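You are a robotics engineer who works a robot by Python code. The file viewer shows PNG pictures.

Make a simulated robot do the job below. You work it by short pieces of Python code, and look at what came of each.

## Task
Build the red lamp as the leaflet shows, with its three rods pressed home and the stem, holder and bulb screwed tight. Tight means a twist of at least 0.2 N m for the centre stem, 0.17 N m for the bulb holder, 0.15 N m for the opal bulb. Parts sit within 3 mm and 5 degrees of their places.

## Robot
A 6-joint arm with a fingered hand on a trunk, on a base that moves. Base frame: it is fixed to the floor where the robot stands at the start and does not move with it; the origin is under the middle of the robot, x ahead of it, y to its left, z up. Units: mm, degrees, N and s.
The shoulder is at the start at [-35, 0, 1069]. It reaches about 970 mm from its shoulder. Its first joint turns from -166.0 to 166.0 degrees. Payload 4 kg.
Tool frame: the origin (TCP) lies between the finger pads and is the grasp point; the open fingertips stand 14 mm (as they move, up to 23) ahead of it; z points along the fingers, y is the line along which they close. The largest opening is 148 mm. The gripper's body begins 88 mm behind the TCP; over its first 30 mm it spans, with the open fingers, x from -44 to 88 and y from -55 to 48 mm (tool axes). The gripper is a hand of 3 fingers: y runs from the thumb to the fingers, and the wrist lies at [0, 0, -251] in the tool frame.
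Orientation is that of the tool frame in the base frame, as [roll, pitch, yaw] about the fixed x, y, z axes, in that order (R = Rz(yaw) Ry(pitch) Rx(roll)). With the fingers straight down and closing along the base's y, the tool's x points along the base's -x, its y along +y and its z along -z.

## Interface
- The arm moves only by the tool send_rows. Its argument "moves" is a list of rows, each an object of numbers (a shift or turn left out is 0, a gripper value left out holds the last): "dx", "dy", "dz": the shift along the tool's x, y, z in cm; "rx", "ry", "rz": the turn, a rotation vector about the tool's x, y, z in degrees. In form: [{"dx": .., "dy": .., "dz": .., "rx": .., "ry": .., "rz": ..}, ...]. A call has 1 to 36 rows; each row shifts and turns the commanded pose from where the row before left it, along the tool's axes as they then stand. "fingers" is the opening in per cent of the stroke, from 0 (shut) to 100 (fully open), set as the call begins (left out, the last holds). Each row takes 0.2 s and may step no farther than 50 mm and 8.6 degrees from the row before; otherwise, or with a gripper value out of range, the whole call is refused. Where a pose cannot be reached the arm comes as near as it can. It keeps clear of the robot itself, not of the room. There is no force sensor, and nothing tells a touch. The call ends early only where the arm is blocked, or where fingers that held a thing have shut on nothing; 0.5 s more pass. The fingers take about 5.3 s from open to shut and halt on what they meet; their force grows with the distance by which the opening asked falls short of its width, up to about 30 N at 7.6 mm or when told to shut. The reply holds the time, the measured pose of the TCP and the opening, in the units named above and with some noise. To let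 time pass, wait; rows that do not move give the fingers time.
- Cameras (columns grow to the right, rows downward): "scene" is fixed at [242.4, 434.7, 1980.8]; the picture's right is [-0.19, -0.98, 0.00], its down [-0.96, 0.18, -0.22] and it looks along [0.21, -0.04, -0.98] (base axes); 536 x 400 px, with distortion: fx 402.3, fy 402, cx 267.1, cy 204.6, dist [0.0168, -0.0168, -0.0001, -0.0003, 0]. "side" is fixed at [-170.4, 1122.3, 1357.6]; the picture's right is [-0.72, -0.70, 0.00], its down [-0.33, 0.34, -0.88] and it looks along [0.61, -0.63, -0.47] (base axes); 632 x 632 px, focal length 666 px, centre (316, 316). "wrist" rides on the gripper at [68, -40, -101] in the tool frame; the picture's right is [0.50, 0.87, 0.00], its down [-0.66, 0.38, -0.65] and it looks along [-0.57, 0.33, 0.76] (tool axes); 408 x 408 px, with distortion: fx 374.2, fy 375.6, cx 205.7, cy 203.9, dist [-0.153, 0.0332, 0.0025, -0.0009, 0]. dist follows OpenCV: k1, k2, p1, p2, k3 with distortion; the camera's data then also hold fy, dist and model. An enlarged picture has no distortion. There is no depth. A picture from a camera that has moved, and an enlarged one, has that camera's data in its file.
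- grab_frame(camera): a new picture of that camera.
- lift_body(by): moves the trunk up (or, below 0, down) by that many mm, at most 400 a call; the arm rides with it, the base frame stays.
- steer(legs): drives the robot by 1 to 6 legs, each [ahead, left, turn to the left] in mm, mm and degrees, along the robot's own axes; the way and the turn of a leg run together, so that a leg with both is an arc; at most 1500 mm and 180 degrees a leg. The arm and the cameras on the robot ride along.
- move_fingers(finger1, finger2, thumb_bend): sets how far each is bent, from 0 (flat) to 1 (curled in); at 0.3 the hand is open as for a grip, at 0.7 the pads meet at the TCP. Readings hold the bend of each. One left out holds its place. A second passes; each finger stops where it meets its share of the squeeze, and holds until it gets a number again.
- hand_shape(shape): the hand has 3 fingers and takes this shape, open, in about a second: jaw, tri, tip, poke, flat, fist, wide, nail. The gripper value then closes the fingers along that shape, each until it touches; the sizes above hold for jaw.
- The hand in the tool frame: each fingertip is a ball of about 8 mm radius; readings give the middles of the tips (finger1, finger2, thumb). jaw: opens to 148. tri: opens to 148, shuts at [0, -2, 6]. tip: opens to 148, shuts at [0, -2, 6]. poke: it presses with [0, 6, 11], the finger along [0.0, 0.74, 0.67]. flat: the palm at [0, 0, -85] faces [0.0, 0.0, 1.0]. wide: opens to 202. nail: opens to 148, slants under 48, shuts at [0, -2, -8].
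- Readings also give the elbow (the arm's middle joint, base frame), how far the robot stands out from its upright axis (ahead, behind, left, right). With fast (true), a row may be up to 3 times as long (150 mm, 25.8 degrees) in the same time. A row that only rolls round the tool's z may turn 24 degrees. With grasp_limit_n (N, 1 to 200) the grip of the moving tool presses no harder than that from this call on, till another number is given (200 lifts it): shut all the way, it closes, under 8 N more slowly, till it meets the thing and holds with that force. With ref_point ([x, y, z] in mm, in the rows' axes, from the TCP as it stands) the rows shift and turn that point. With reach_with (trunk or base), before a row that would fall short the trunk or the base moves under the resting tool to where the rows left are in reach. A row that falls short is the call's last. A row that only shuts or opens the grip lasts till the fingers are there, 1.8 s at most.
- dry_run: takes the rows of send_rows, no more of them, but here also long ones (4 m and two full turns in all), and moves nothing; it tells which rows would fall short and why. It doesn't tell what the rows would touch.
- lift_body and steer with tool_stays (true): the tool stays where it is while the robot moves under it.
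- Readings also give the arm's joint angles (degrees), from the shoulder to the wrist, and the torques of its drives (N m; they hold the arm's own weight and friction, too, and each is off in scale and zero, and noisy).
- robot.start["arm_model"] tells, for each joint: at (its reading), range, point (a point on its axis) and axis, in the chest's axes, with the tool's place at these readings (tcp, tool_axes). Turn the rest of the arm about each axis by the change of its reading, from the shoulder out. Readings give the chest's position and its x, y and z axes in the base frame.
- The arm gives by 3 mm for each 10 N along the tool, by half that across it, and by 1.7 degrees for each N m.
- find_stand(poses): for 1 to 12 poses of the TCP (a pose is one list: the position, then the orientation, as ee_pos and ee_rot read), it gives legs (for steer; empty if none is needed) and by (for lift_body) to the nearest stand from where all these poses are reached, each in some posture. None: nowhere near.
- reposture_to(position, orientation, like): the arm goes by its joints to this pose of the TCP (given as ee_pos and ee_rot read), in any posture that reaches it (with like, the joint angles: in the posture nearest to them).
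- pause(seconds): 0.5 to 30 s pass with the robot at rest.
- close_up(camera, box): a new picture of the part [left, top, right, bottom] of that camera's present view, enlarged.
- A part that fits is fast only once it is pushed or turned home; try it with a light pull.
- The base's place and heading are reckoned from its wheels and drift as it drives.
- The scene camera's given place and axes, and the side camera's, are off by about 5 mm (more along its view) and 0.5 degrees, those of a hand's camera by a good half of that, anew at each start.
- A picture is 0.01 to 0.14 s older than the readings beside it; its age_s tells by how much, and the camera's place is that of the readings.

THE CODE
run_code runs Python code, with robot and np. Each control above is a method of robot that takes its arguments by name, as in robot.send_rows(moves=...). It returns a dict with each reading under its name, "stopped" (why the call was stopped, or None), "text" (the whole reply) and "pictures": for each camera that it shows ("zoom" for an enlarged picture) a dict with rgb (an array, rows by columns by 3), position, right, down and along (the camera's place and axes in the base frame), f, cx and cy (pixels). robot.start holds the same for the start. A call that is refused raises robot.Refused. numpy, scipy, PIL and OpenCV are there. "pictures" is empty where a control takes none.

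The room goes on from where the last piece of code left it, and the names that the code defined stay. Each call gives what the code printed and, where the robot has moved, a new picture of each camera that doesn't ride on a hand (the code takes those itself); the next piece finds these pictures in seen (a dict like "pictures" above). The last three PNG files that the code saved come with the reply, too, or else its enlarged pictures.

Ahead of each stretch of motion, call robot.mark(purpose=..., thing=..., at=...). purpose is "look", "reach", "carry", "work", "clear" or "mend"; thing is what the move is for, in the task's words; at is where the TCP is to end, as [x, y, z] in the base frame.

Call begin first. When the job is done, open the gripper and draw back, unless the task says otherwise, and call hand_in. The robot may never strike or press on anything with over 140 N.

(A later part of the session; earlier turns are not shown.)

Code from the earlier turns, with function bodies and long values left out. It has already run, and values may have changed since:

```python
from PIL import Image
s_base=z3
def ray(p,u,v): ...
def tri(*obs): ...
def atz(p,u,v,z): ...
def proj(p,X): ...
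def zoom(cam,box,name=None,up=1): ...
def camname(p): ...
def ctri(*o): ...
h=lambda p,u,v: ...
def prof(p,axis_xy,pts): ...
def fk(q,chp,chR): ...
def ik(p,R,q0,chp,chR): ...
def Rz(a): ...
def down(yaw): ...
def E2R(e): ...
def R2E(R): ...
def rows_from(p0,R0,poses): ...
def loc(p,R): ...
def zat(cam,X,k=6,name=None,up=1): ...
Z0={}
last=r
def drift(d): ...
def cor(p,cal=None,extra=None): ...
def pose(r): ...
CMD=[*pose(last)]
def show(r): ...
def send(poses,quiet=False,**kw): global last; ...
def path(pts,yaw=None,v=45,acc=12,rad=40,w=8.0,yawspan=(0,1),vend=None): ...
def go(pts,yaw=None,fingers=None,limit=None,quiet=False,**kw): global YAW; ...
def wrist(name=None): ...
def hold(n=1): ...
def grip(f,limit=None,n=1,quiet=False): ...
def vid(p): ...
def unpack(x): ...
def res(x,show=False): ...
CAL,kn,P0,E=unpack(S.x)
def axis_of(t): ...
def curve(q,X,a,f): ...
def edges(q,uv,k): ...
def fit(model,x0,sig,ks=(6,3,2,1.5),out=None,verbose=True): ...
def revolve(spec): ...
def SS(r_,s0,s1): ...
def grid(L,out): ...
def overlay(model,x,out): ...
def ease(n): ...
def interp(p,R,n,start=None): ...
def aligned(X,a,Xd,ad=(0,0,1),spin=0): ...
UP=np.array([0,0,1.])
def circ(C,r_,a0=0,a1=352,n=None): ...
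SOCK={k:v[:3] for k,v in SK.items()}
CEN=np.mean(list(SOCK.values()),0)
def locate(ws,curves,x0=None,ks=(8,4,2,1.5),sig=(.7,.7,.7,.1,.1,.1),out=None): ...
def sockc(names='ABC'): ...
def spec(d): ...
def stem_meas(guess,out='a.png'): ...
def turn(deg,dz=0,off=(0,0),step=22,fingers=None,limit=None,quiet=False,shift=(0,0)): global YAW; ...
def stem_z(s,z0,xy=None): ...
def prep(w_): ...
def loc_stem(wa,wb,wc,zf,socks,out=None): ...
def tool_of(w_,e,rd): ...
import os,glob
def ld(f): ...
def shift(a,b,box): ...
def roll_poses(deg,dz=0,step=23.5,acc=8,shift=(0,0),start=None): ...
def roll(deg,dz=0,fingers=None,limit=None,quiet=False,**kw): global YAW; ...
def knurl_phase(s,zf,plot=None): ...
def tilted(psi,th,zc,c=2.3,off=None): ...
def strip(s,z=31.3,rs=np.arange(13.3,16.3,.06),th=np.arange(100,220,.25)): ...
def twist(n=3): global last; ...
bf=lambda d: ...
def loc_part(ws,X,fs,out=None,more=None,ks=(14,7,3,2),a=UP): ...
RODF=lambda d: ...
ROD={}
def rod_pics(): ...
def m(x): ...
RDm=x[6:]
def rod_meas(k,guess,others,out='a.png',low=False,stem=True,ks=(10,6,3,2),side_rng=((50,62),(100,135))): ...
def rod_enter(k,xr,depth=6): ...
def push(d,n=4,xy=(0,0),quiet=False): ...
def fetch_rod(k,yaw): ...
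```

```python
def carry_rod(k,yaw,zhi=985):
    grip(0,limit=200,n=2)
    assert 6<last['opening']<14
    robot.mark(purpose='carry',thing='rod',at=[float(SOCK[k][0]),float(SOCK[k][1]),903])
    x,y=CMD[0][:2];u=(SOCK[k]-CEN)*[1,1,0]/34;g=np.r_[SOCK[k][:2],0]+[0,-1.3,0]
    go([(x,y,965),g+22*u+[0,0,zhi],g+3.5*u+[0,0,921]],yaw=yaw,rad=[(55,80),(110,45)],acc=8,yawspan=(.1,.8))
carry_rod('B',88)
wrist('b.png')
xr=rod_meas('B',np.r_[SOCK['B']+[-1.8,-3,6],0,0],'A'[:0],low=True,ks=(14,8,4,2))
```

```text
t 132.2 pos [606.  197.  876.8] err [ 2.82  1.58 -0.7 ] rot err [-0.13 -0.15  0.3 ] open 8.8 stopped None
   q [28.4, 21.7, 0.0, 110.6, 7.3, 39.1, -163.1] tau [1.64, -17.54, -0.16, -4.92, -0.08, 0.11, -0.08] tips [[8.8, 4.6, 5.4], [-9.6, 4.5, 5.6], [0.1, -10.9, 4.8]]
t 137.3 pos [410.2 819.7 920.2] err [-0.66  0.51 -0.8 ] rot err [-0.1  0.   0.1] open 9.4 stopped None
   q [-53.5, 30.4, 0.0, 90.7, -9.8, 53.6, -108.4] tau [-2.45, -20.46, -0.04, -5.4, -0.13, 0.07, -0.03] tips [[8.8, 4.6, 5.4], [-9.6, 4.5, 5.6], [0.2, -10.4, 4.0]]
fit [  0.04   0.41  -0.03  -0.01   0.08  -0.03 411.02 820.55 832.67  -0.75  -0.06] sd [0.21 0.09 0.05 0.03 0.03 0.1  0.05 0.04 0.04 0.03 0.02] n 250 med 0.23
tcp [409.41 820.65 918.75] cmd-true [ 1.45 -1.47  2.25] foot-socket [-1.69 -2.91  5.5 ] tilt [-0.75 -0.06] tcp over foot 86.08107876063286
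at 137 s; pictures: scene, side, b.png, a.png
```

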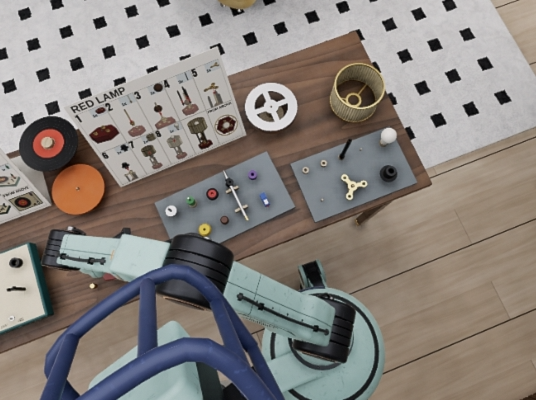

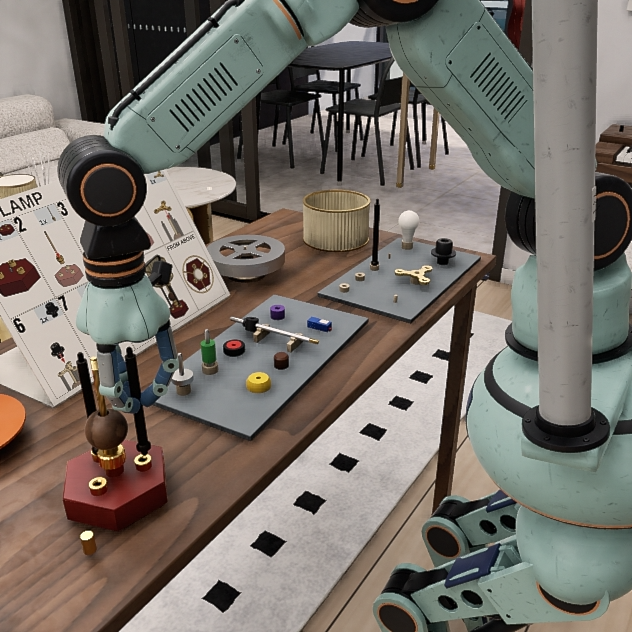

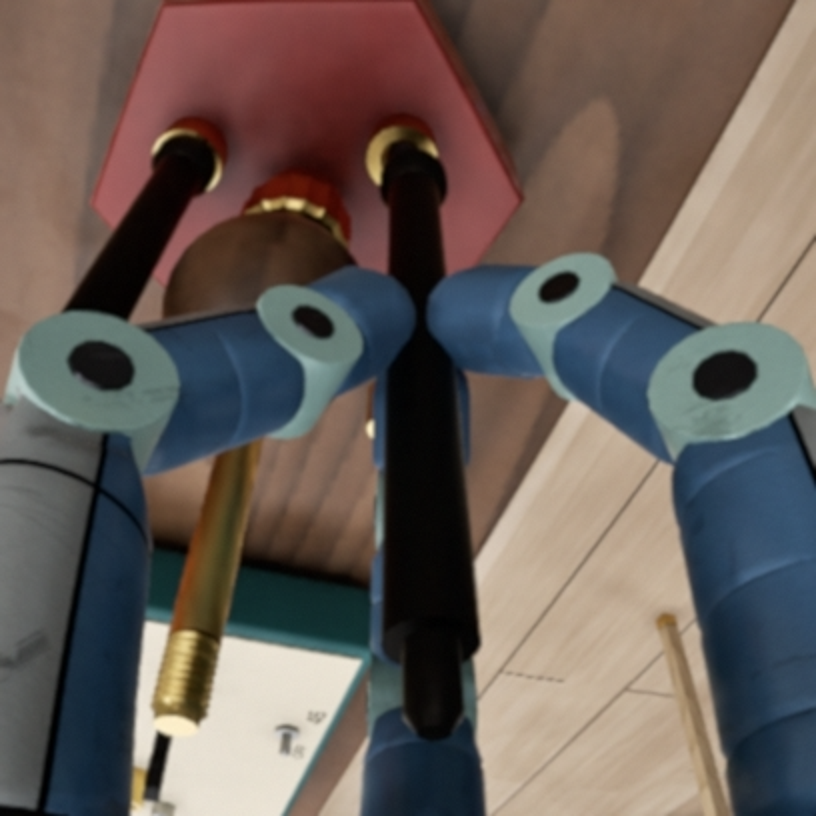

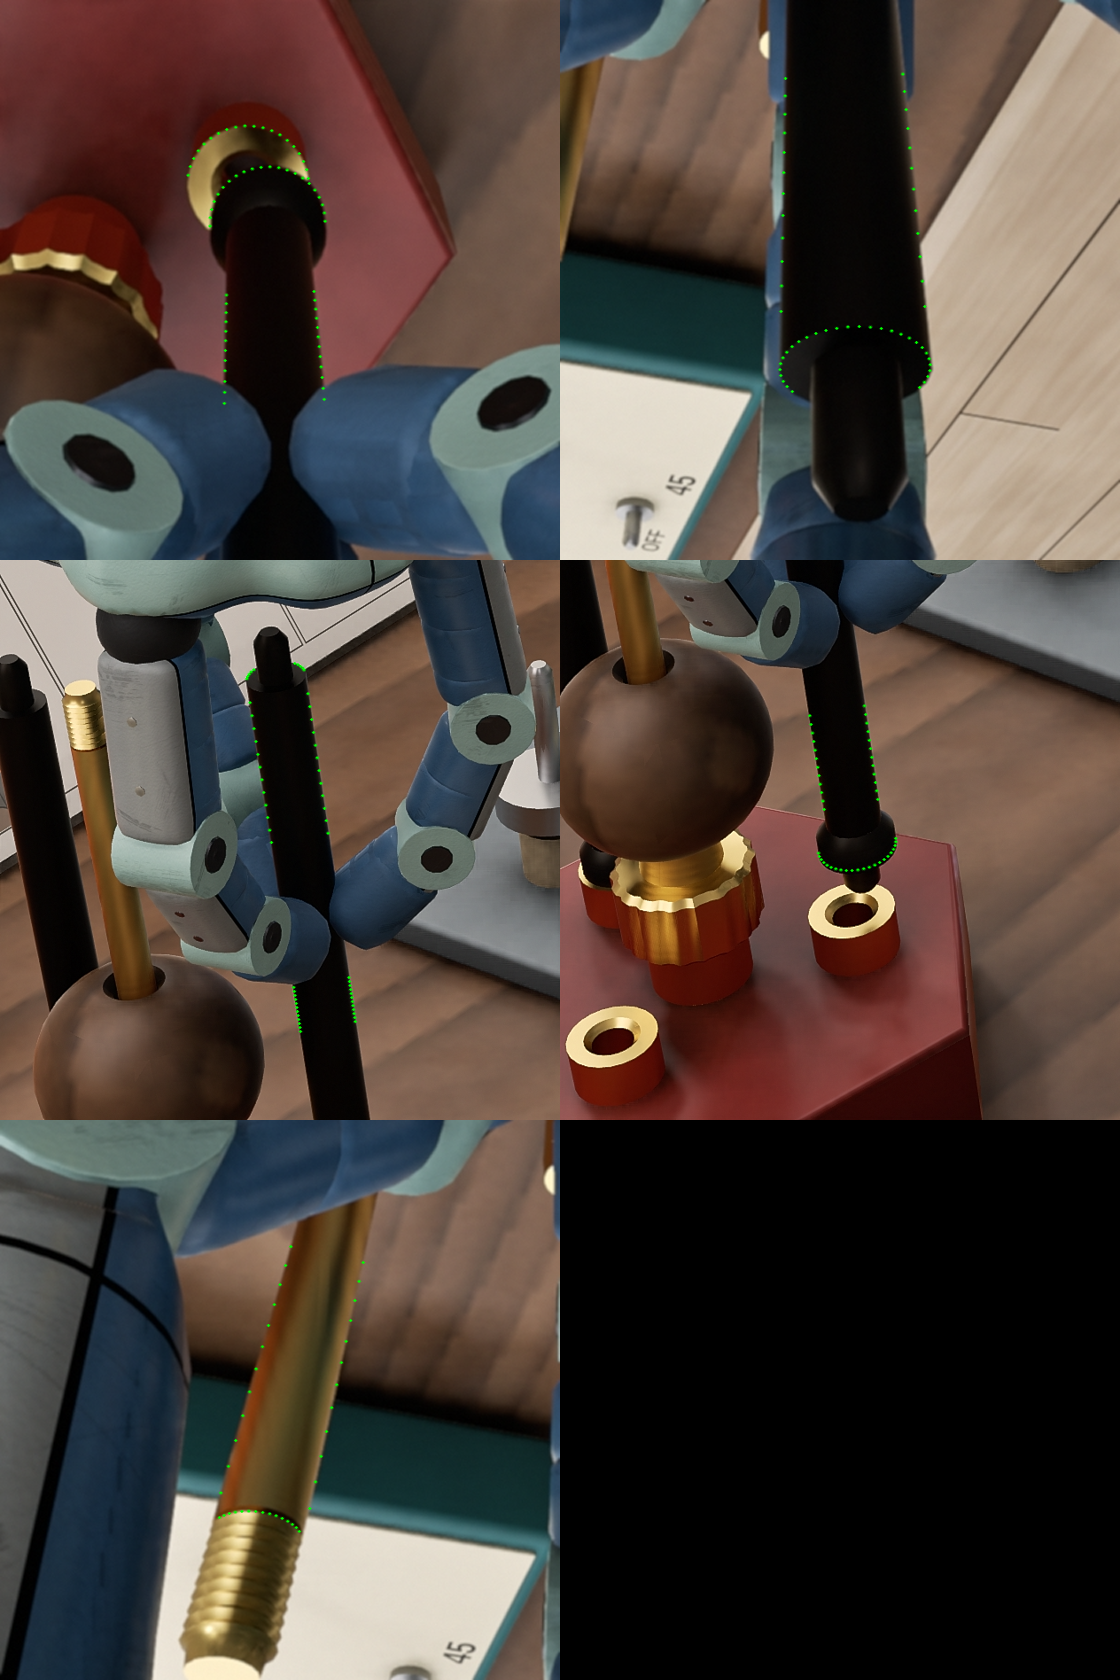

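```python
t0=last['joint torques'][1]
rod_enter('B',xr)
assert last['joint torques'][1]-t0<3
robot.mark(purpose='work',thing='rod',at=[412.7,823.5,901])
push(14,6)
xr=rod_meas('B',np.r_[SOCK['B']+[0,0,-11.3],0,0],'',low=True,side_rng=((105,135),),out='x.png');os.remove('x.png')
zat('side',SOCK['B']+[0,0,3],16,'a.png');
```

```text
t 138.9 pos [414.5 822.4 906.2] err [ 0.8   0.2  -3.31] rot err [-0.01 -0.15  0.1 ] open 9.4 stopped None
   q [-52.9, 31.9, 0.0, 90.0, -9.2, 52.8, -109.2] tau [-2.03, -20.47, -0.04, -5.54, -0.09, 0.05, -0.04] tips [[8.8, 4.6, 5.4], [-9.6, 4.5, 5.6], [0.2, -10.4, 4.0]]
t 140.5 pos [413.8 823.5 901. ] err [0.1  1.3  5.49] rot err [ 0.18 -0.26  0.2 ] open 10.3 stopped None
   q [-52.8, 32.5, 0.0, 90.2, -9.3, 51.8, -109.1] tau [-1.01, -11.29, 0.21, -1.06, -0.26, -0.22, -0.08] tips [[8.8, 4.6, 5.4], [-9.6, 4.5, 5.6], [-0.6, -10.6, 4.0]]
fit [ -0.09   0.7   -0.97  -0.11   0.    -0.02 412.51 823.59 815.98   0.2   -0.07] sd [0.2  0.09 0.05 0.04 0.03 0.1  0.06 0.04 0.04 0.03 0.02] n 222 med 0.26
tcp [412.66 823.63 900.92] cmd-true [ 1.04 -1.43 -5.41] foot-socket [ -0.2    0.13 -11.19] tilt [ 0.2  -0.07] tcp over foot 84.94044185377538
at 141 s; pictures: scene, side, a.png
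```

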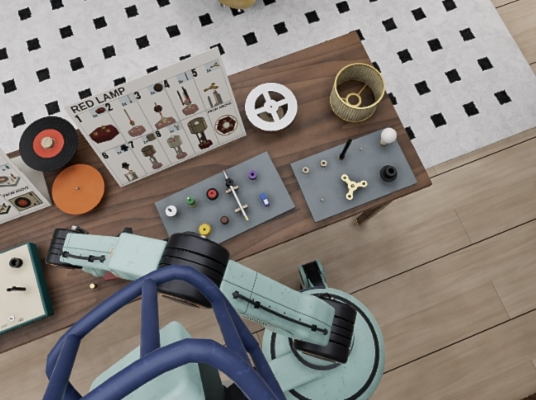

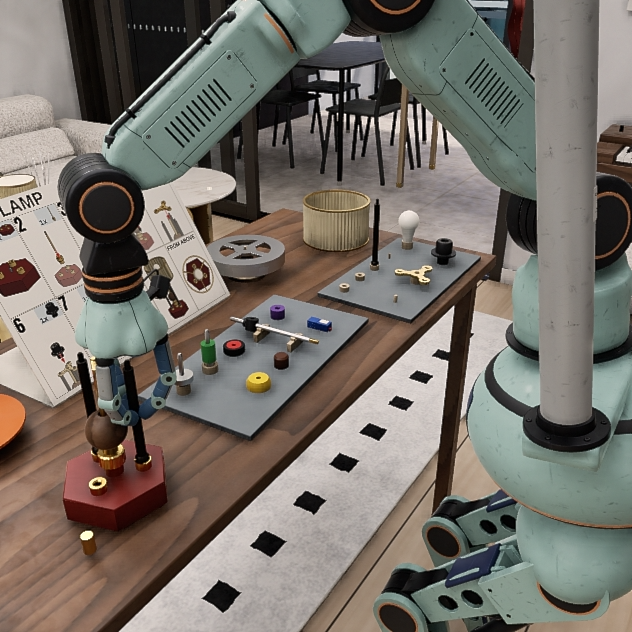

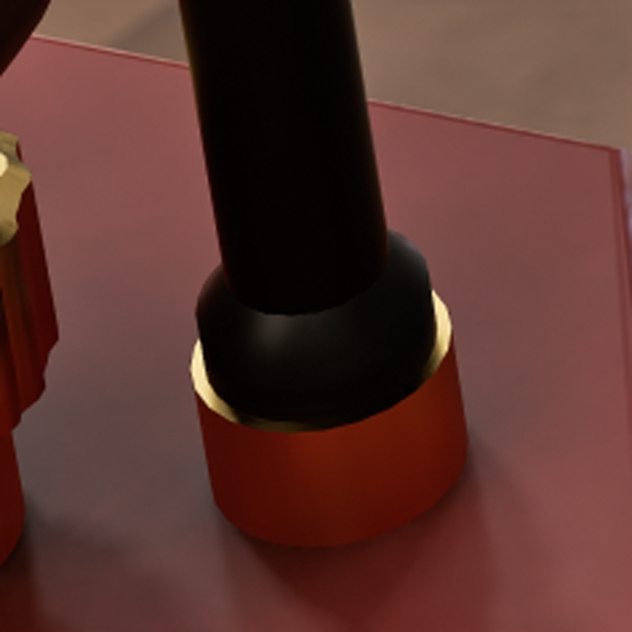

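```python
im=np.array(Image.open('a.png')).astype(float);Image.fromarray((255*(im/255)**.4).astype(np.uint8)).save('b.png')
push(-10.5,3)
xr=rod_meas('B',np.r_[SOCK['B']+[0,0,-11.3],0,0],'',low=True,side_rng=((105,135),),out='x.png');os.remove('x.png')
assert xr[2]-SOCK['B'][2]<-10.9 and last['joint torques'][1]<-22.5
d=fetch_rod('rod3',20)
```

```text
t 141.3 pos [412.4 823.1 901.9] err [-1.3   0.9  -4.11] rot err [-0.01 -0.05 -0.  ] open 9.8 stopped None
   q [-52.9, 32.3, 0.0, 90.2, -9.3, 52.3, -109.2] tau [-3.12, -23.12, -0.33, -6.55, -0.08, 0.17, -0.07] tips [[8.8, 4.6, 5.4], [-9.6, 4.5, 5.6], [0.0, -11.0, 4.1]]
fit [ -0.31   1.83  -0.19  -0.06  -0.    -0.04 412.52 823.62 815.99   0.17  -0.16] sd [0.2  0.09 0.05 0.04 0.03 0.1  0.05 0.04 0.04 0.03 0.02] n 222 med 0.21
tcp [412.43 823.46 901.93] cmd-true [ 1.26 -1.26  4.08] foot-socket [ -0.19   0.16 -11.18] tilt [ 0.17 -0.16] tcp over foot 85.93973039917921
t 148.0 pos [618.6 137.7 877.2] err [ 4.32  1.29 -0.3 ] rot err [-0.02 -0.22  0.3 ] open 30.3 stopped None
   q [34.8, 25.8, 0.0, 103.6, 8.2, 42.7, -139.9] tau [1.28, -17.84, -0.2, -5.23, -0.11, 0.04, 0.01] tips [[18.6, 11.1, 5.9], [-20.1, 11.6, 5.8], [-0.1, -22.6, 5.4]]
fit [-0.48 -1.03  0.77 -0.18  0.11 -0.  ] sd [0.15 0.16 0.05 0.04 0.03 0.1 ] n 113 med 0.22
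[617.1  136.46 877.77] [-2.82 -0.06 -0.27] [ -1.92   1.84 -88.57]
at 148 s; pictures: scene, side, b.png, a.png
```

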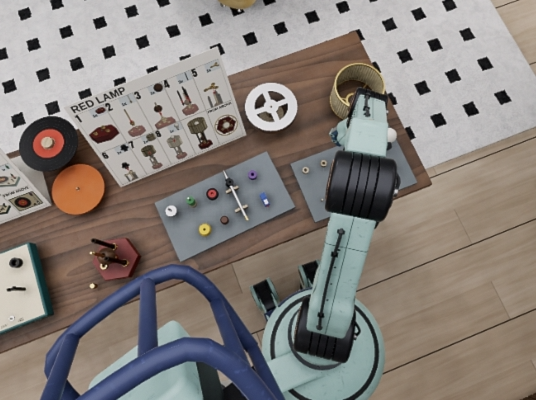

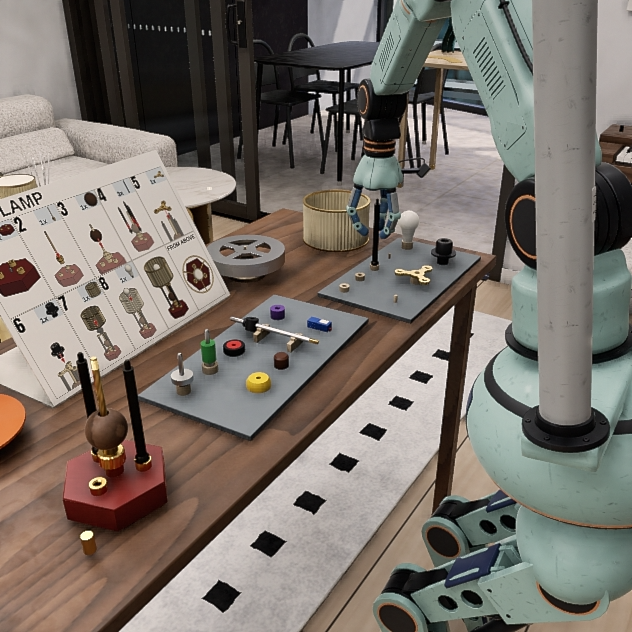

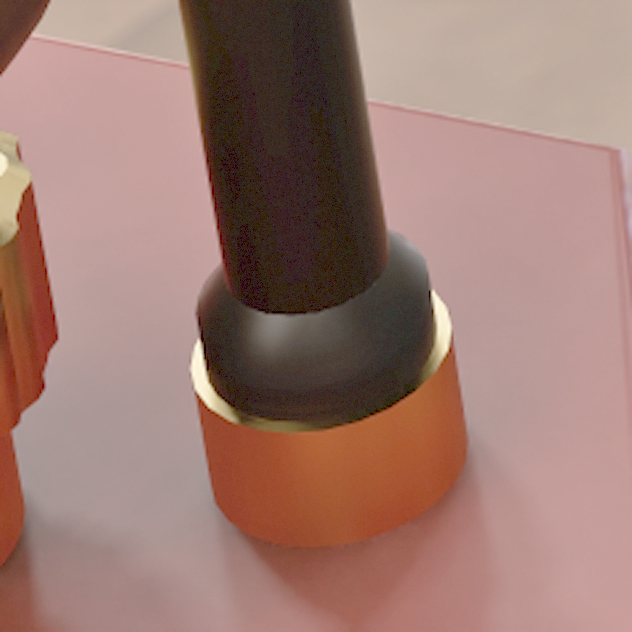

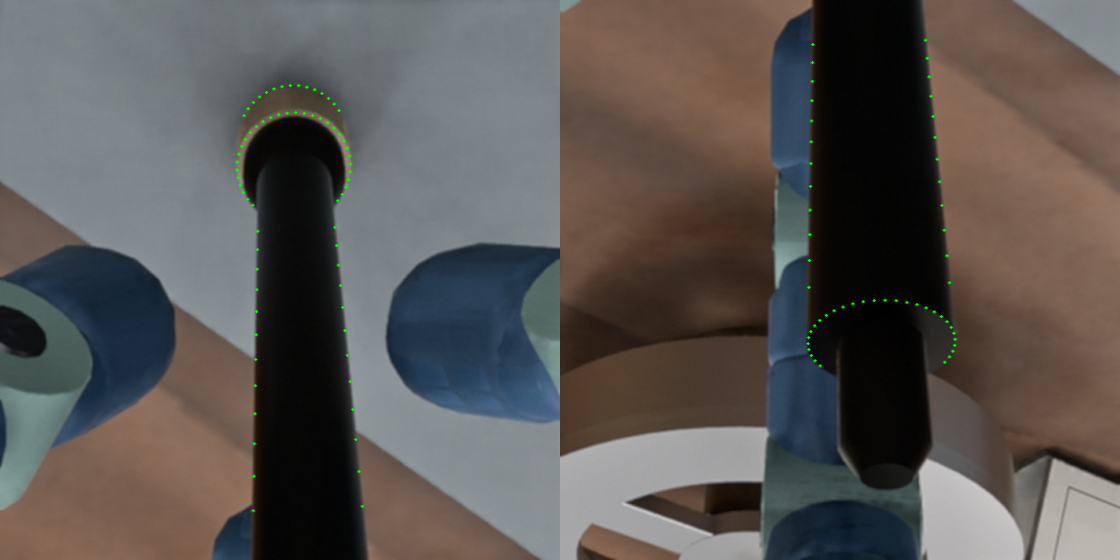

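```python
p=CMD[0]+[-1.9,1.7,0];send([(p,CMD[1])]*6,fingers=0,grasp_limit_n=200)
assert 6<last['opening']<14
robot.mark(purpose='carry',thing='rod',at=[414.8,882.4,903])
x,y=CMD[0][:2];u=(SOCK['C']-CEN)*[1,1,0]/34;g=np.r_[SOCK['C'][:2],0]+[.5,-1.3,0]
ps,yw=path([(x,y,975),(368,790,1010),g+20*u+[0,0,1010],g+3.5*u+[0,0,921.5]],yaw=-32,rad=[(55,80),(150,55),(45,40)],acc=8,yawspan=(.1,.75))
print('gap to rod B',min(np.linalg.norm(p[:2]-SOCK['B'][:2]) for p,_ in ps),[np.round(p).tolist() for p,_ in ps[-9:]])
send(ps);YAW=yw
wrist('b.png')
xr=rod_meas('C',np.r_[SOCK['C']+3.5*u+[0,0,6],0,0],'',low=True,ks=(14,8,4,2))
```

```text
t 149.6 pos [616.6 139.5 878.3] err [4.22 1.39 0.8 ] rot err [-0.06 -0.13  0.3 ] open 10.4 stopped None
   q [34.6, 25.5, 0.0, 104.1, 8.2, 42.4, -139.7] tau [1.71, -18.4, -0.17, -4.92, -0.08, 0.12, -0.07] tips [[9.2, 4.7, 5.0], [-8.7, 5.3, 5.1], [0.4, -10.9, 5.7]]
gap to rod B 30.326775433992683 [[391.0, 742.0, 1007.0], [383.0, 785.0, 1009.0], [383.0, 829.0, 1010.0], [396.0, 870.0, 1009.0], [407.0, 893.0, 986.0], [410.0, 890.0, 958.0], [412.0, 887.0, 938.0], [413.0, 885.0, 926.0], [414.0, 884.0, 922.0]]
t 155.4 pos [413.4 884.2 918.9] err [-0.22 -0.01 -2.6 ] rot err [-0.11 -0.17  0.2 ] open 10.3 stopped None
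   q [-55.9, 39.2, 0.0, 74.9, -9.6, 60.7, 12.7] tau [-2.69, -22.69, -0.15, -6.0, -0.06, 0.1, -0.1] tips [[9.2, 4.7, 5.0], [-9.1, 6.2, 4.5], [0.1, -11.1, 4.3]]
fit [ -0.34  -2.     1.15   0.29   0.47  -0.1  412.79 884.05 830.12   0.21   0.16] sd [0.29 0.17 0.05 0.03 0.08 0.07 0.07 0.04 0.1  0.06 0.03] n 259 med 0.31
tcp [413.2  884.6  917.27] cmd-true [ 0.41 -0.39  4.23] foot-socket [-1.97  1.63  2.97] tilt [0.21 0.16] tcp over foot 87.1434080596523
at 155 s; pictures: scene, side, b.png, a.png
```

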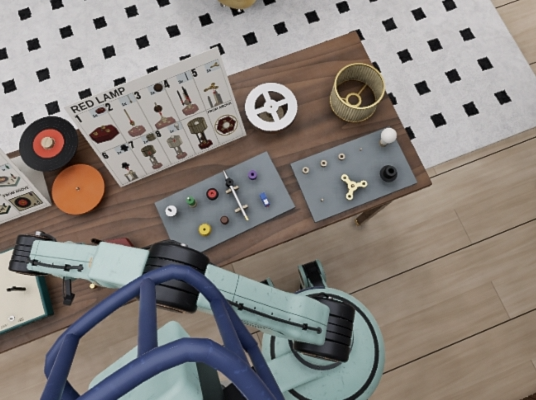

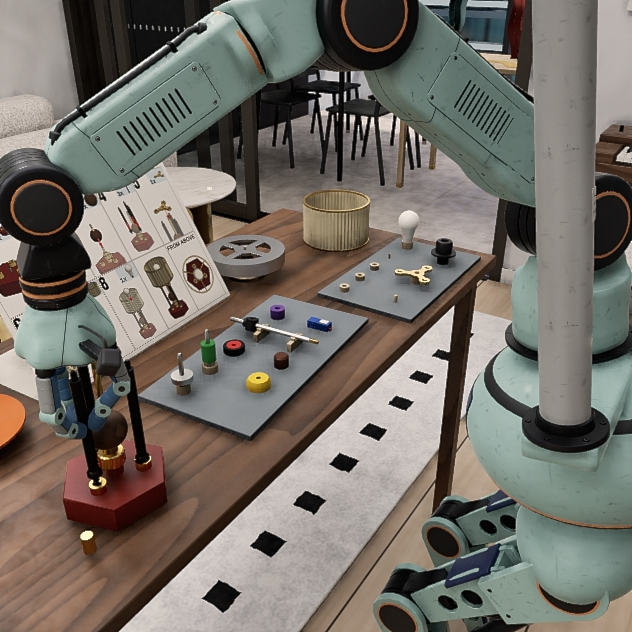

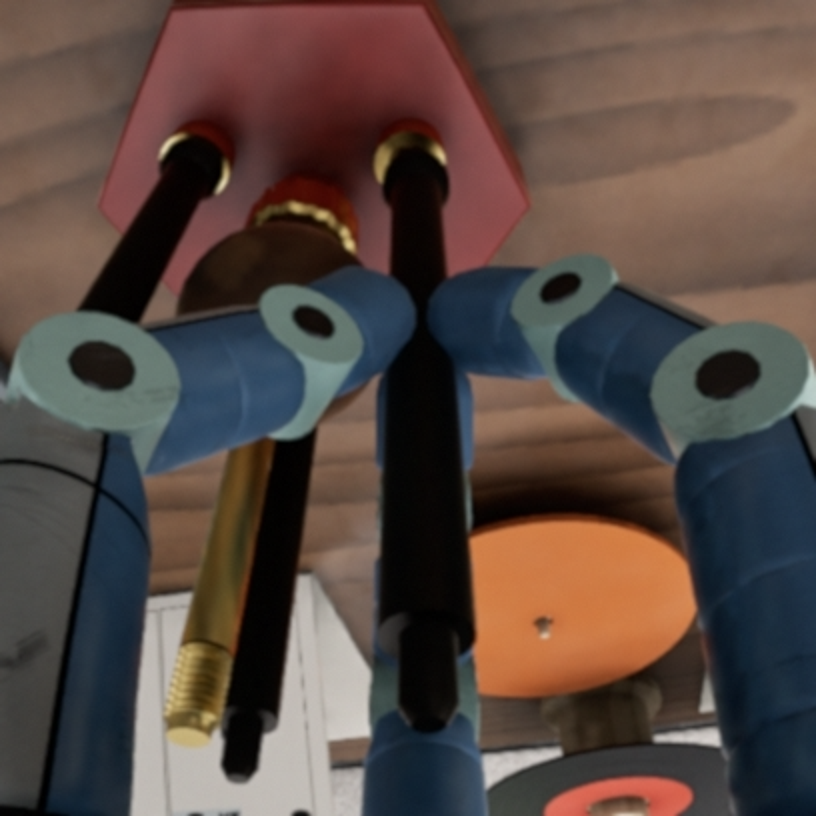

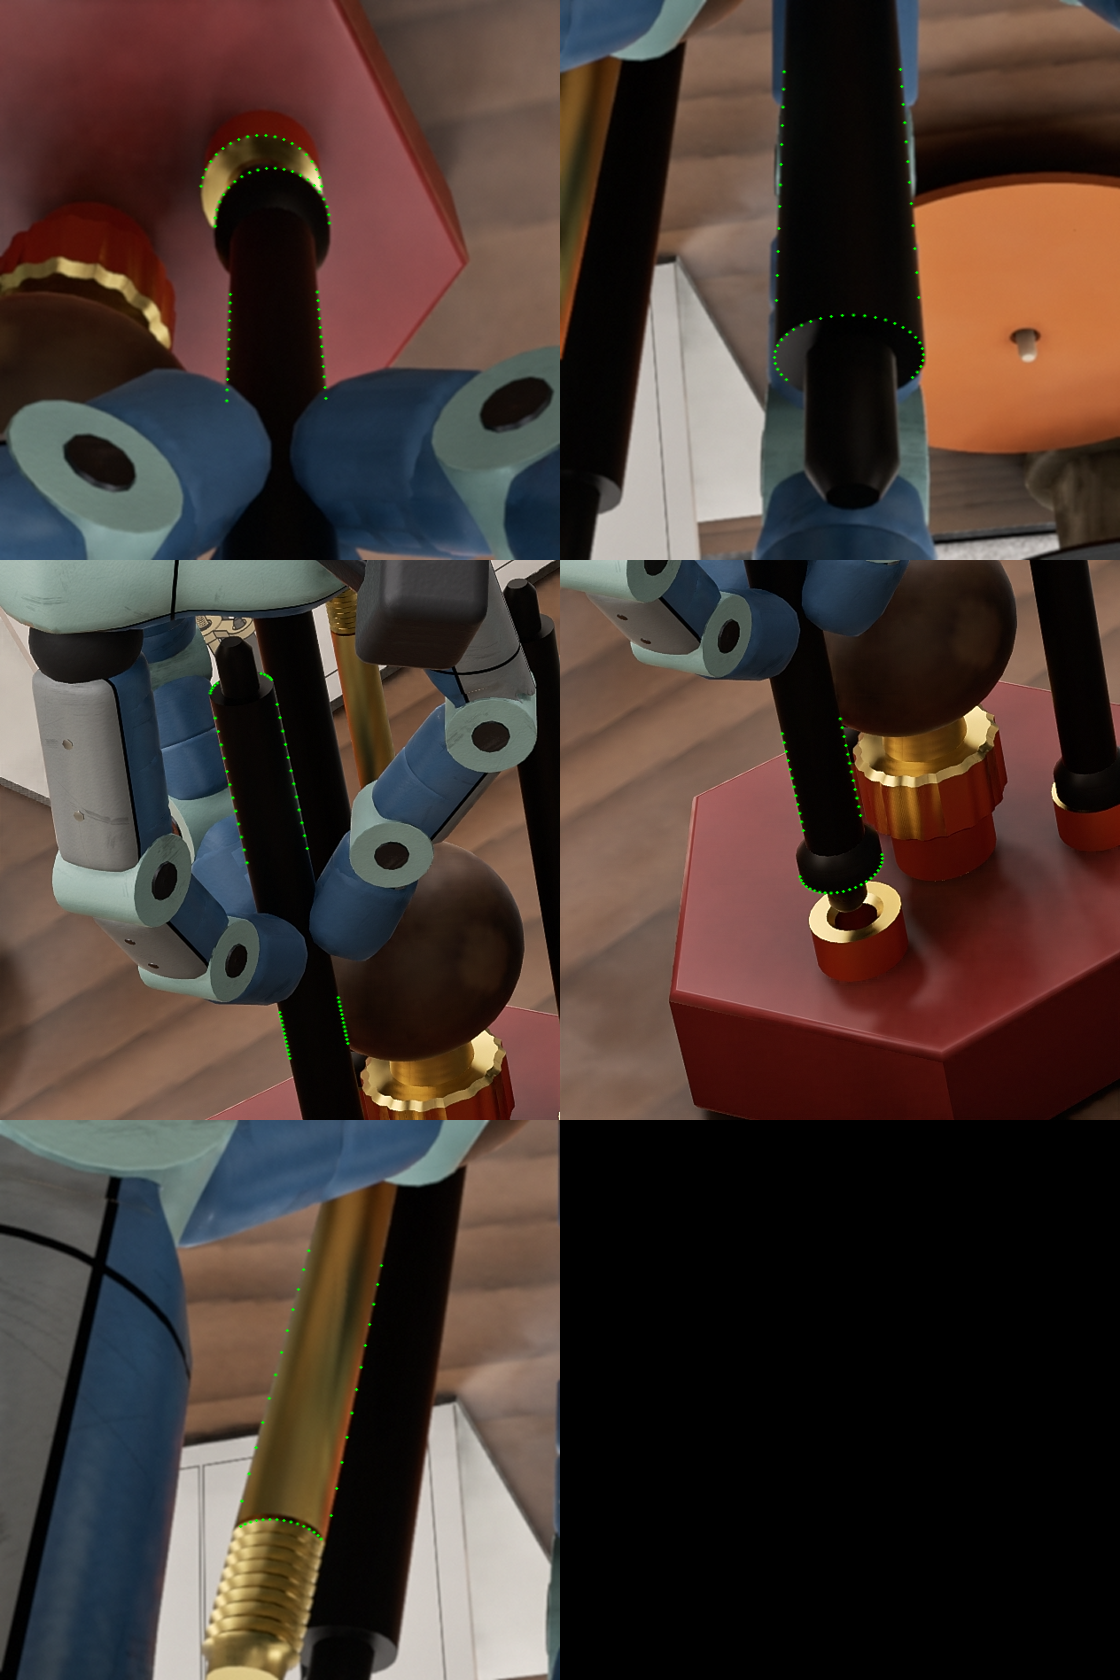

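```python
t0=last['joint torques'][1]
rod_enter('C',xr)
assert last['joint torques'][1]-t0<3
robot.mark(purpose='work',thing='rod',at=[414.8,882.4,902])
push(14,6)
xr=rod_meas('C',np.r_[SOCK['C']+[0,0,-11.3],0,0],'',low=True,side_rng=((105,135),),out='x.png');os.remove('x.png')
push(-10.5,3)
xr=rod_meas('C',np.r_[SOCK['C']+[0,0,-11.3],0,0],'',low=True,side_rng=((105,135),),out='x.png');os.remove('x.png')
zat('side',SOCK['C']+[0,0,3],16,'a.png');
```

```text
t 157.2 pos [415.7 884.9 909.8] err [ 0.44  2.58 -2.73] rot err [-0.27  0.04  0.2 ] open 10.3 stopped None
   q [-55.7, 39.8, 0.0, 75.3, -9.6, 59.7, 12.6] tau [-3.0, -22.26, -0.14, -6.53, -0.08, 0.06, -0.05] tips [[9.2, 4.7, 5.0], [-9.3, 4.9, 4.9], [0.1, -11.1, 4.3]]
t 158.6 pos [415.1 882.5 901.9] err [-0.16  0.18  3.37] rot err [-0.1  -0.07  0.3 ] open 10.5 stopped None
   q [-55.5, 40.2, 0.0, 75.8, -9.7, 58.5, 12.6] tau [-1.8, -14.84, -0.06, -2.51, -0.04, -0.15, -0.03] tips [[8.2, 4.8, 4.5], [-8.3, 4.4, 4.4], [0.1, -11.1, 4.3]]
fit [ -1.09  -0.68   0.56   0.19   0.4   -0.22 413.01 883.14 816.58   0.28  -0.18] sd [0.26 0.17 0.06 0.03 0.08 0.08 0.06 0.04 0.08 0.06 0.03] n 229 med 0.3
tcp [413.77 883.42 902.72] cmd-true [ 1.49 -1.1  -4.19] foot-socket [ -1.75   0.73 -10.58] tilt [ 0.28 -0.18] tcp over foot 86.14511464074371
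t 159.7 pos [414.9 882.6 907.4] err [-0.36  0.28 -1.63] rot err [-0.19 -0.01  0.5 ] open 10.1 stopped None
   q [-55.6, 39.8, 0.0, 75.6, -9.7, 59.3, 12.6] tau [-3.46, -22.77, 0.1, -6.19, -0.05, 0.19, -0.06] tips [[7.6, 4.6, 4.8], [-8.3, 4.4, 4.4], [0.2, -10.4, 5.4]]
fit [ -0.91   0.04   0.27   0.06   0.11  -0.29 414.18 883.19 814.84  -0.31  -0.02] sd [0.25 0.18 0.08 0.03 0.07 0.08 0.08 0.04 0.09 0.06 0.03] n 210 med 0.5
tcp [414.17 883.78 907.68] cmd-true [ 1.09 -1.45  1.35] foot-socket [ -0.58   0.77 -12.32] tilt [-0.31 -0.02] tcp over foot 92.84438387764862
at 160 s; pictures: scene, side, a.png
```

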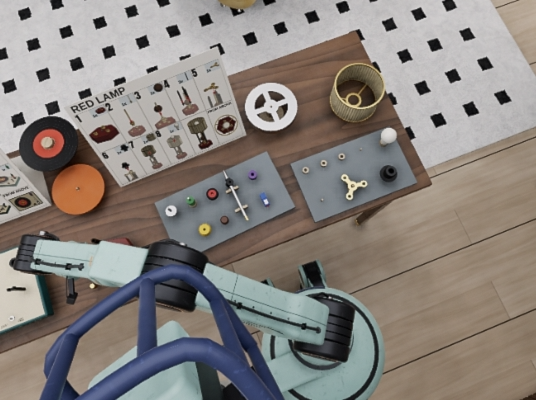

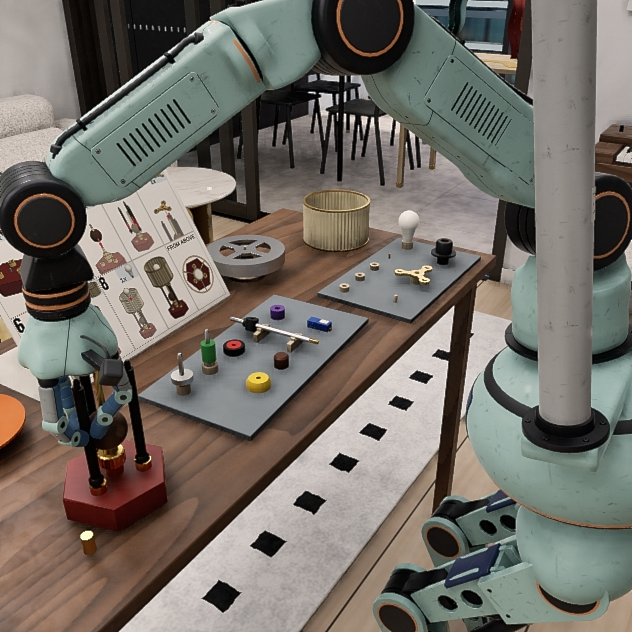

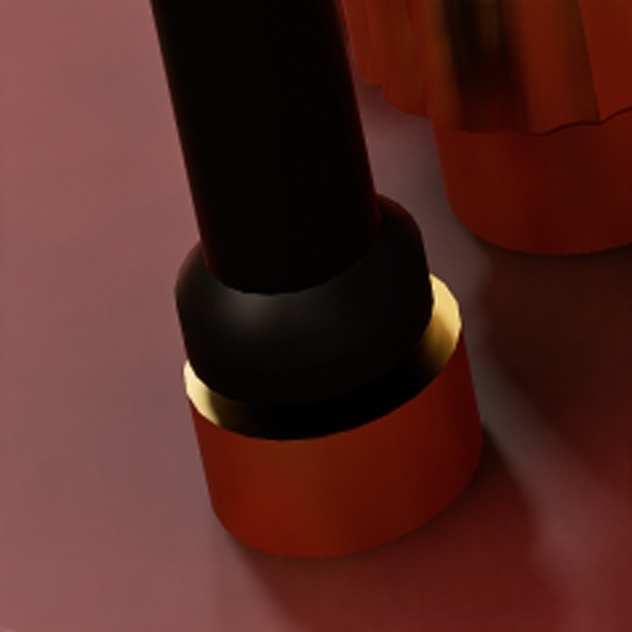

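```python
sN=zoom('side',[50,420,190,560],'b.png')
g=lambda p:p['rgb'].astype(np.float32).mean(2)
for nm,box in dict(left=(30,320,120,470),front=(240,370,360,520),right=(480,240,560,400),pin=(120,490,230,620),sockB=(375,200,470,245)).items(): print(nm,shift(g(s_base),g(sN),box))
xr=rod_meas('C',np.r_[SOCK['C']+[0,0,-7.5],0,0],'',low=True,side_rng=((105,135),))
```

```text
left (array([ 0.41, -0.14]), 0.996)
front (array([0.45, 1.3 ]), 0.94)
right (array([0.24, 0.19]), 0.991)
pin (array([ 0.01, -0.  ]), 0.997)
sockB (array([0.52, 3.37]), 0.841)
fit [  0.74  -0.96  -1.89   0.2    0.49  -0.01 414.43 883.02 818.     0.29  -0.17] sd [0.2  0.18 0.04 0.03 0.06 0.08 0.07 0.04 0.09 0.06 0.03] n 226 med 0.39
tcp [415.16 883.38 905.01] cmd-true [ 0.1  -1.06  4.03] foot-socket [-0.33  0.61 -9.16] tilt [ 0.29 -0.17] tcp over foot 87.0107728361512
at 160 s; pictures: b.png, a.png
```

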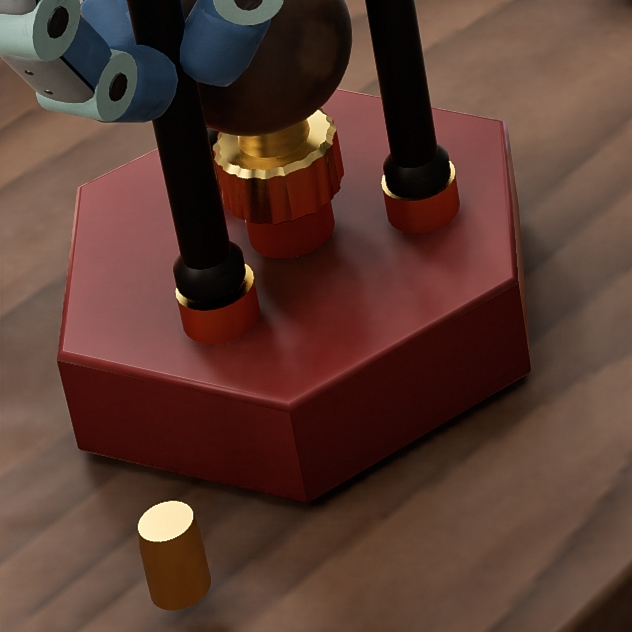

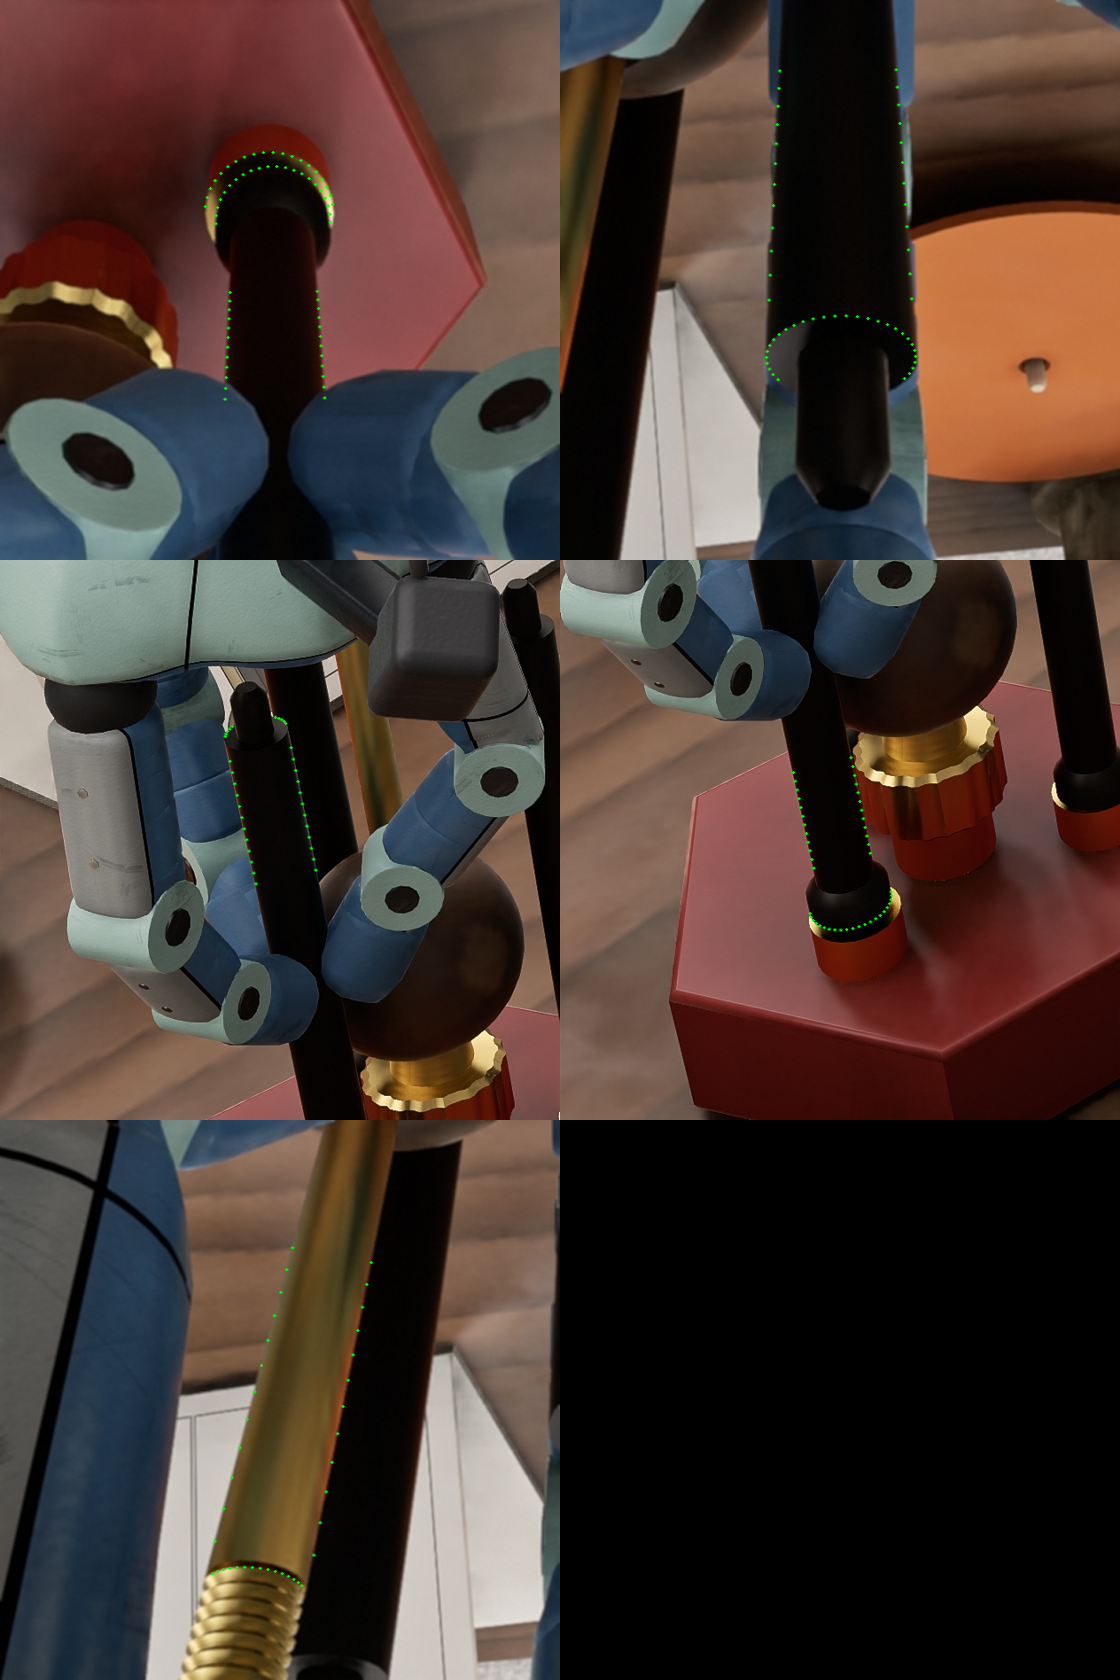

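```python
def rod_top(k,z0):
    q=cor(prep(zat('side',SOCK[k]+[0,0,3],8)))
    m=lambda x:[(q,curve(q,np.r_[SOCK[k][:2],x[0]],UP,f)) for f in [('c',5.84,21.4,-60,60),('c',8.45,17.2,100,135),('c',8.45,17.2,-135,-100)]]
    return fit(m,[z0],[3],ks=(14,6,3))
robot.mark(purpose='mend',thing='rod',at=[414.8,882.4,902])
push(-11,3,xy=(.2,-.5))
p0=CMD[0].copy();send([(np.r_[p0[:2],z],CMD[1]) for z in (918,915,912,909,906,903,900,897,894.5)])
a1=zat('side',SOCK['C']+[0,0,3],16)
push(-13,4)
a2=zat('side',SOCK['C']+[0,0,3],16);a3=zat('side',SOCK['B']+[0,0,3],16);a4=zat('side',SOCK['A']+[0,0,3],16)
grid([(255*(a['rgb']/255.)**.6).astype(np.uint8) for a in (a1,a2,a3,a4)],'a.png')
```

```text
t 160.5 pos [416.6 883.5 918.9] err [ 1.14  1.68 -1.13] rot err [-0.19 -0.01  0.4 ] open 10.1 stopped None
   q [-55.8, 39.0, 0.0, 75.2, -9.6, 60.5, 12.5] tau [-3.0, -21.52, -0.21, -6.37, 0.03, 0.18, -0.06] tips [[7.6, 4.6, 4.8], [-8.3, 4.4, 4.4], [0.2, -10.4, 5.4]]
t 162.5 pos [416.4 883.9 902.2] err [0.94 2.08 7.7 ] rot err [ 0.12 -0.09  0.3 ] open 10.7 stopped None
   q [-55.5, 40.3, 0.0, 75.9, -9.7, 58.3, 12.7] tau [-1.45, -11.36, -0.4, -1.17, -0.16, -0.77, -0.01] tips [[7.5, 4.6, 4.4], [-8.3, 4.4, 4.4], [-0.4, -9.8, 4.5]]
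t 163.5 pos [416.1 883.9 902.7] err [ 0.64  2.08 -4.8 ] rot err [-0.05  0.02  0.3 ] open 10.6 stopped None
   q [-55.5, 40.0, 0.0, 75.9, -9.7, 58.8, 12.6] tau [-4.07, -26.74, -0.37, -8.98, -0.02, -0.25, -0.15] tips [[8.9, 5.0, 5.5], [-8.3, 4.4, 4.4], [-0.4, -9.8, 4.5]]
at 164 s; pictures: scene, side, a.png
```

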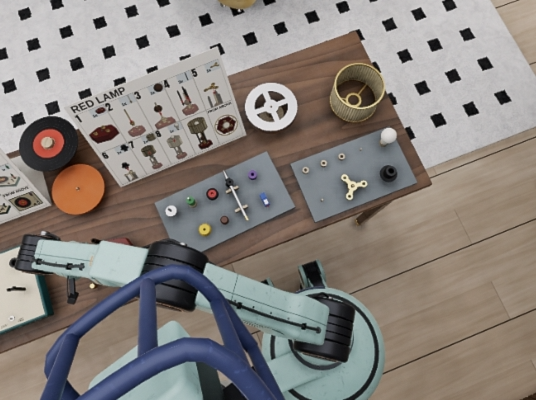

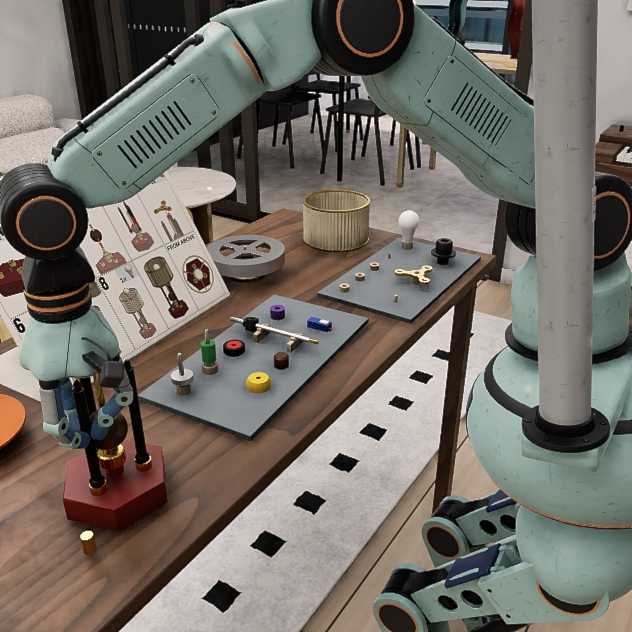

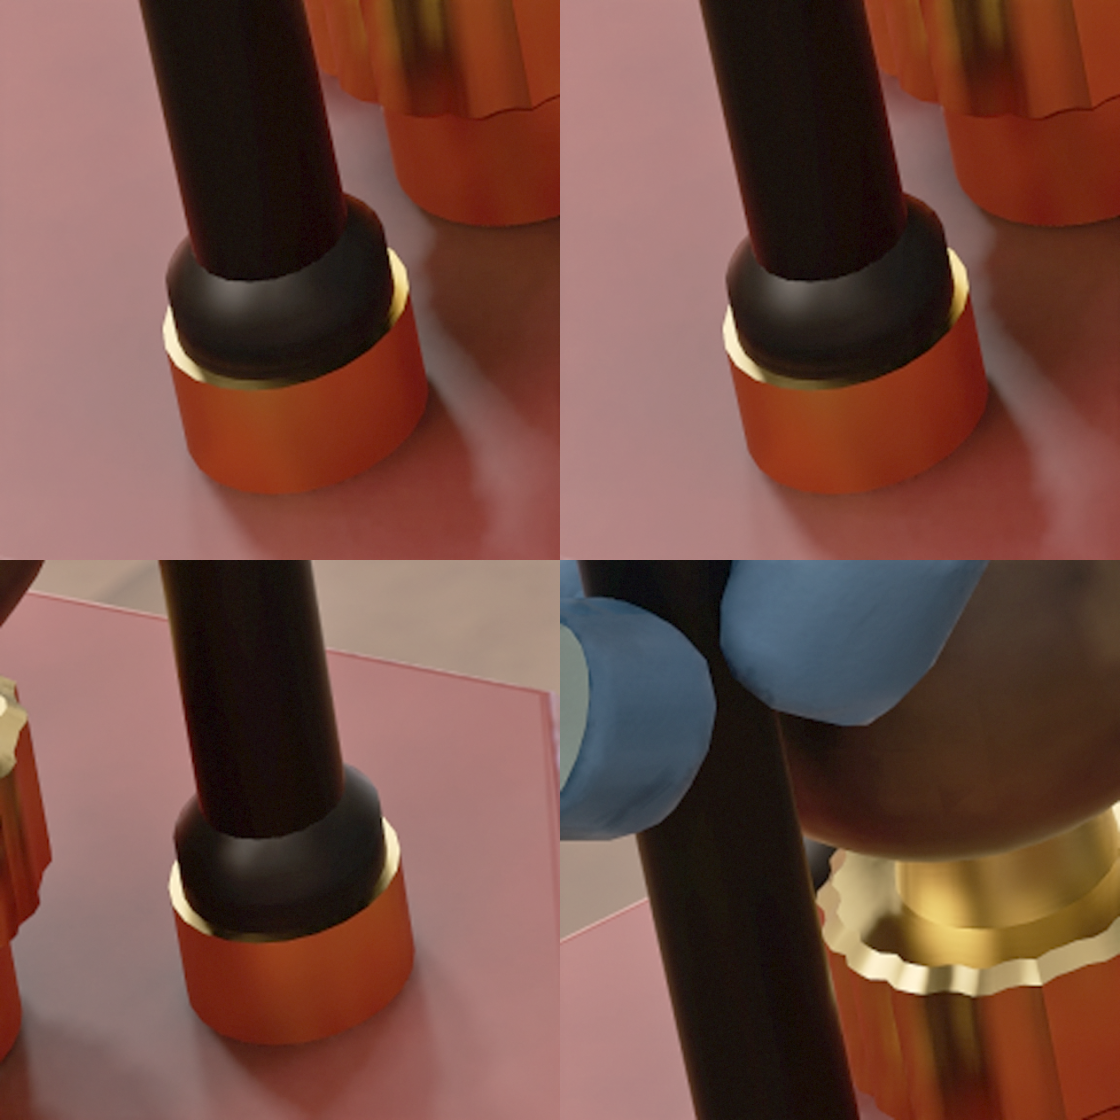

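```python
def spider_curves(X,Rm,d,which=(0,1,2),hub=True):
    L=[]
    for i in which:
        a=120*i;c=Rz(a)@[34.06,0,0]
        L+=[circ(c,d[0],a-135,a+135),circ(c,d[1])]
    if hub: L+=[circ([0,0,0],d[2],120*i+35,120*i+85) for i in range(3)]+[circ([0,0,0],d[3])]
    return [X+C@Rm.T for C in L]
cs=[cor(prep(Z0['spider',c])) for c in ('scene','side')]
X0_=(P0['sp_1']+P0['sp_2']+P0['sp_3'])/3
m=lambda x:[(q,C) for q in cs for C in spider_curves(x[:3],Rz(x[3]),x[4:])]
xs=fit(m,np.r_[X0_,30.4,10,5,13,5.5],[1,1,1,2,.7,.7,.7,.7],ks=(3,2,1.5));overlay(m,xs,'c.png');SD=xs[4:];SP=xs[:4]
robot.mark(purpose='clear',thing='rod',at=[415,882,1010])
grip(20,quiet=True)
robot.mark(purpose='reach',thing='spider',at=[float(SP[0]),float(SP[1]),813])
x,y=CMD[0][:2];g=np.r_[SP[:2],842]+[-2.2,-.3,1]
go([(x,y,1040),(440,690,1030),(g[0],g[1],930),g],yaw=SP[3]-90,rad=[(40,60),(90,150),(110,55)],acc=10,yawspan=(.2,.85),fingers=27)
wrist('b.png');wa=prep(zoom('wrist',[70,10,350,250]))
m=lambda x:[(cor(wa,extra=x),C) for C in spider_curves(SP[:3],Rz(SP[3]),SD)]
e=fit(m,np.zeros(6),[2,2,2,.12,.12,.12],ks=(10,6,3,2));overlay(m,e,'a.png');T=tool_of(wa,e,last);print(T[0],CMD[0]-T[0],SP[:3]-T[0],R2E(T[1]))
```

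```text
fit [514.71 129.89 810.03  30.54  10.13   5.16  14.12   5.69] sd [0.02 0.02 0.02 0.03 0.02 0.02 0.05 0.03] n 570 med 0.01
t 170.4 pos [517.4 131.8 841.2] err [ 4.89  2.21 -1.8 ] rot err [-0.05  0.09  0.36] open 39.3 stopped None
   q [40.7, 21.5, 0.0, 122.4, 13.1, 29.3, -71.9] tau [1.13, -15.91, -0.01, -3.97, -0.06, 0.14, -0.05] tips [[25.0, 13.5, 5.8], [-24.4, 13.4, 5.7], [-0.3, -28.0, 5.7]]
fit [-1.41 -0.63  1.48 -0.1   0.   -0.04] sd [0.19 0.18 0.21 0.07 0.09 0.04] n 257 med 0.25
[514.48 131.01 842.78] [-1.97 -1.42  0.22] [  0.23  -1.12 -32.76] [-179.97   -0.04  120.76]
at 170 s; pictures: scene, side, c.png, b.png, a.png
```

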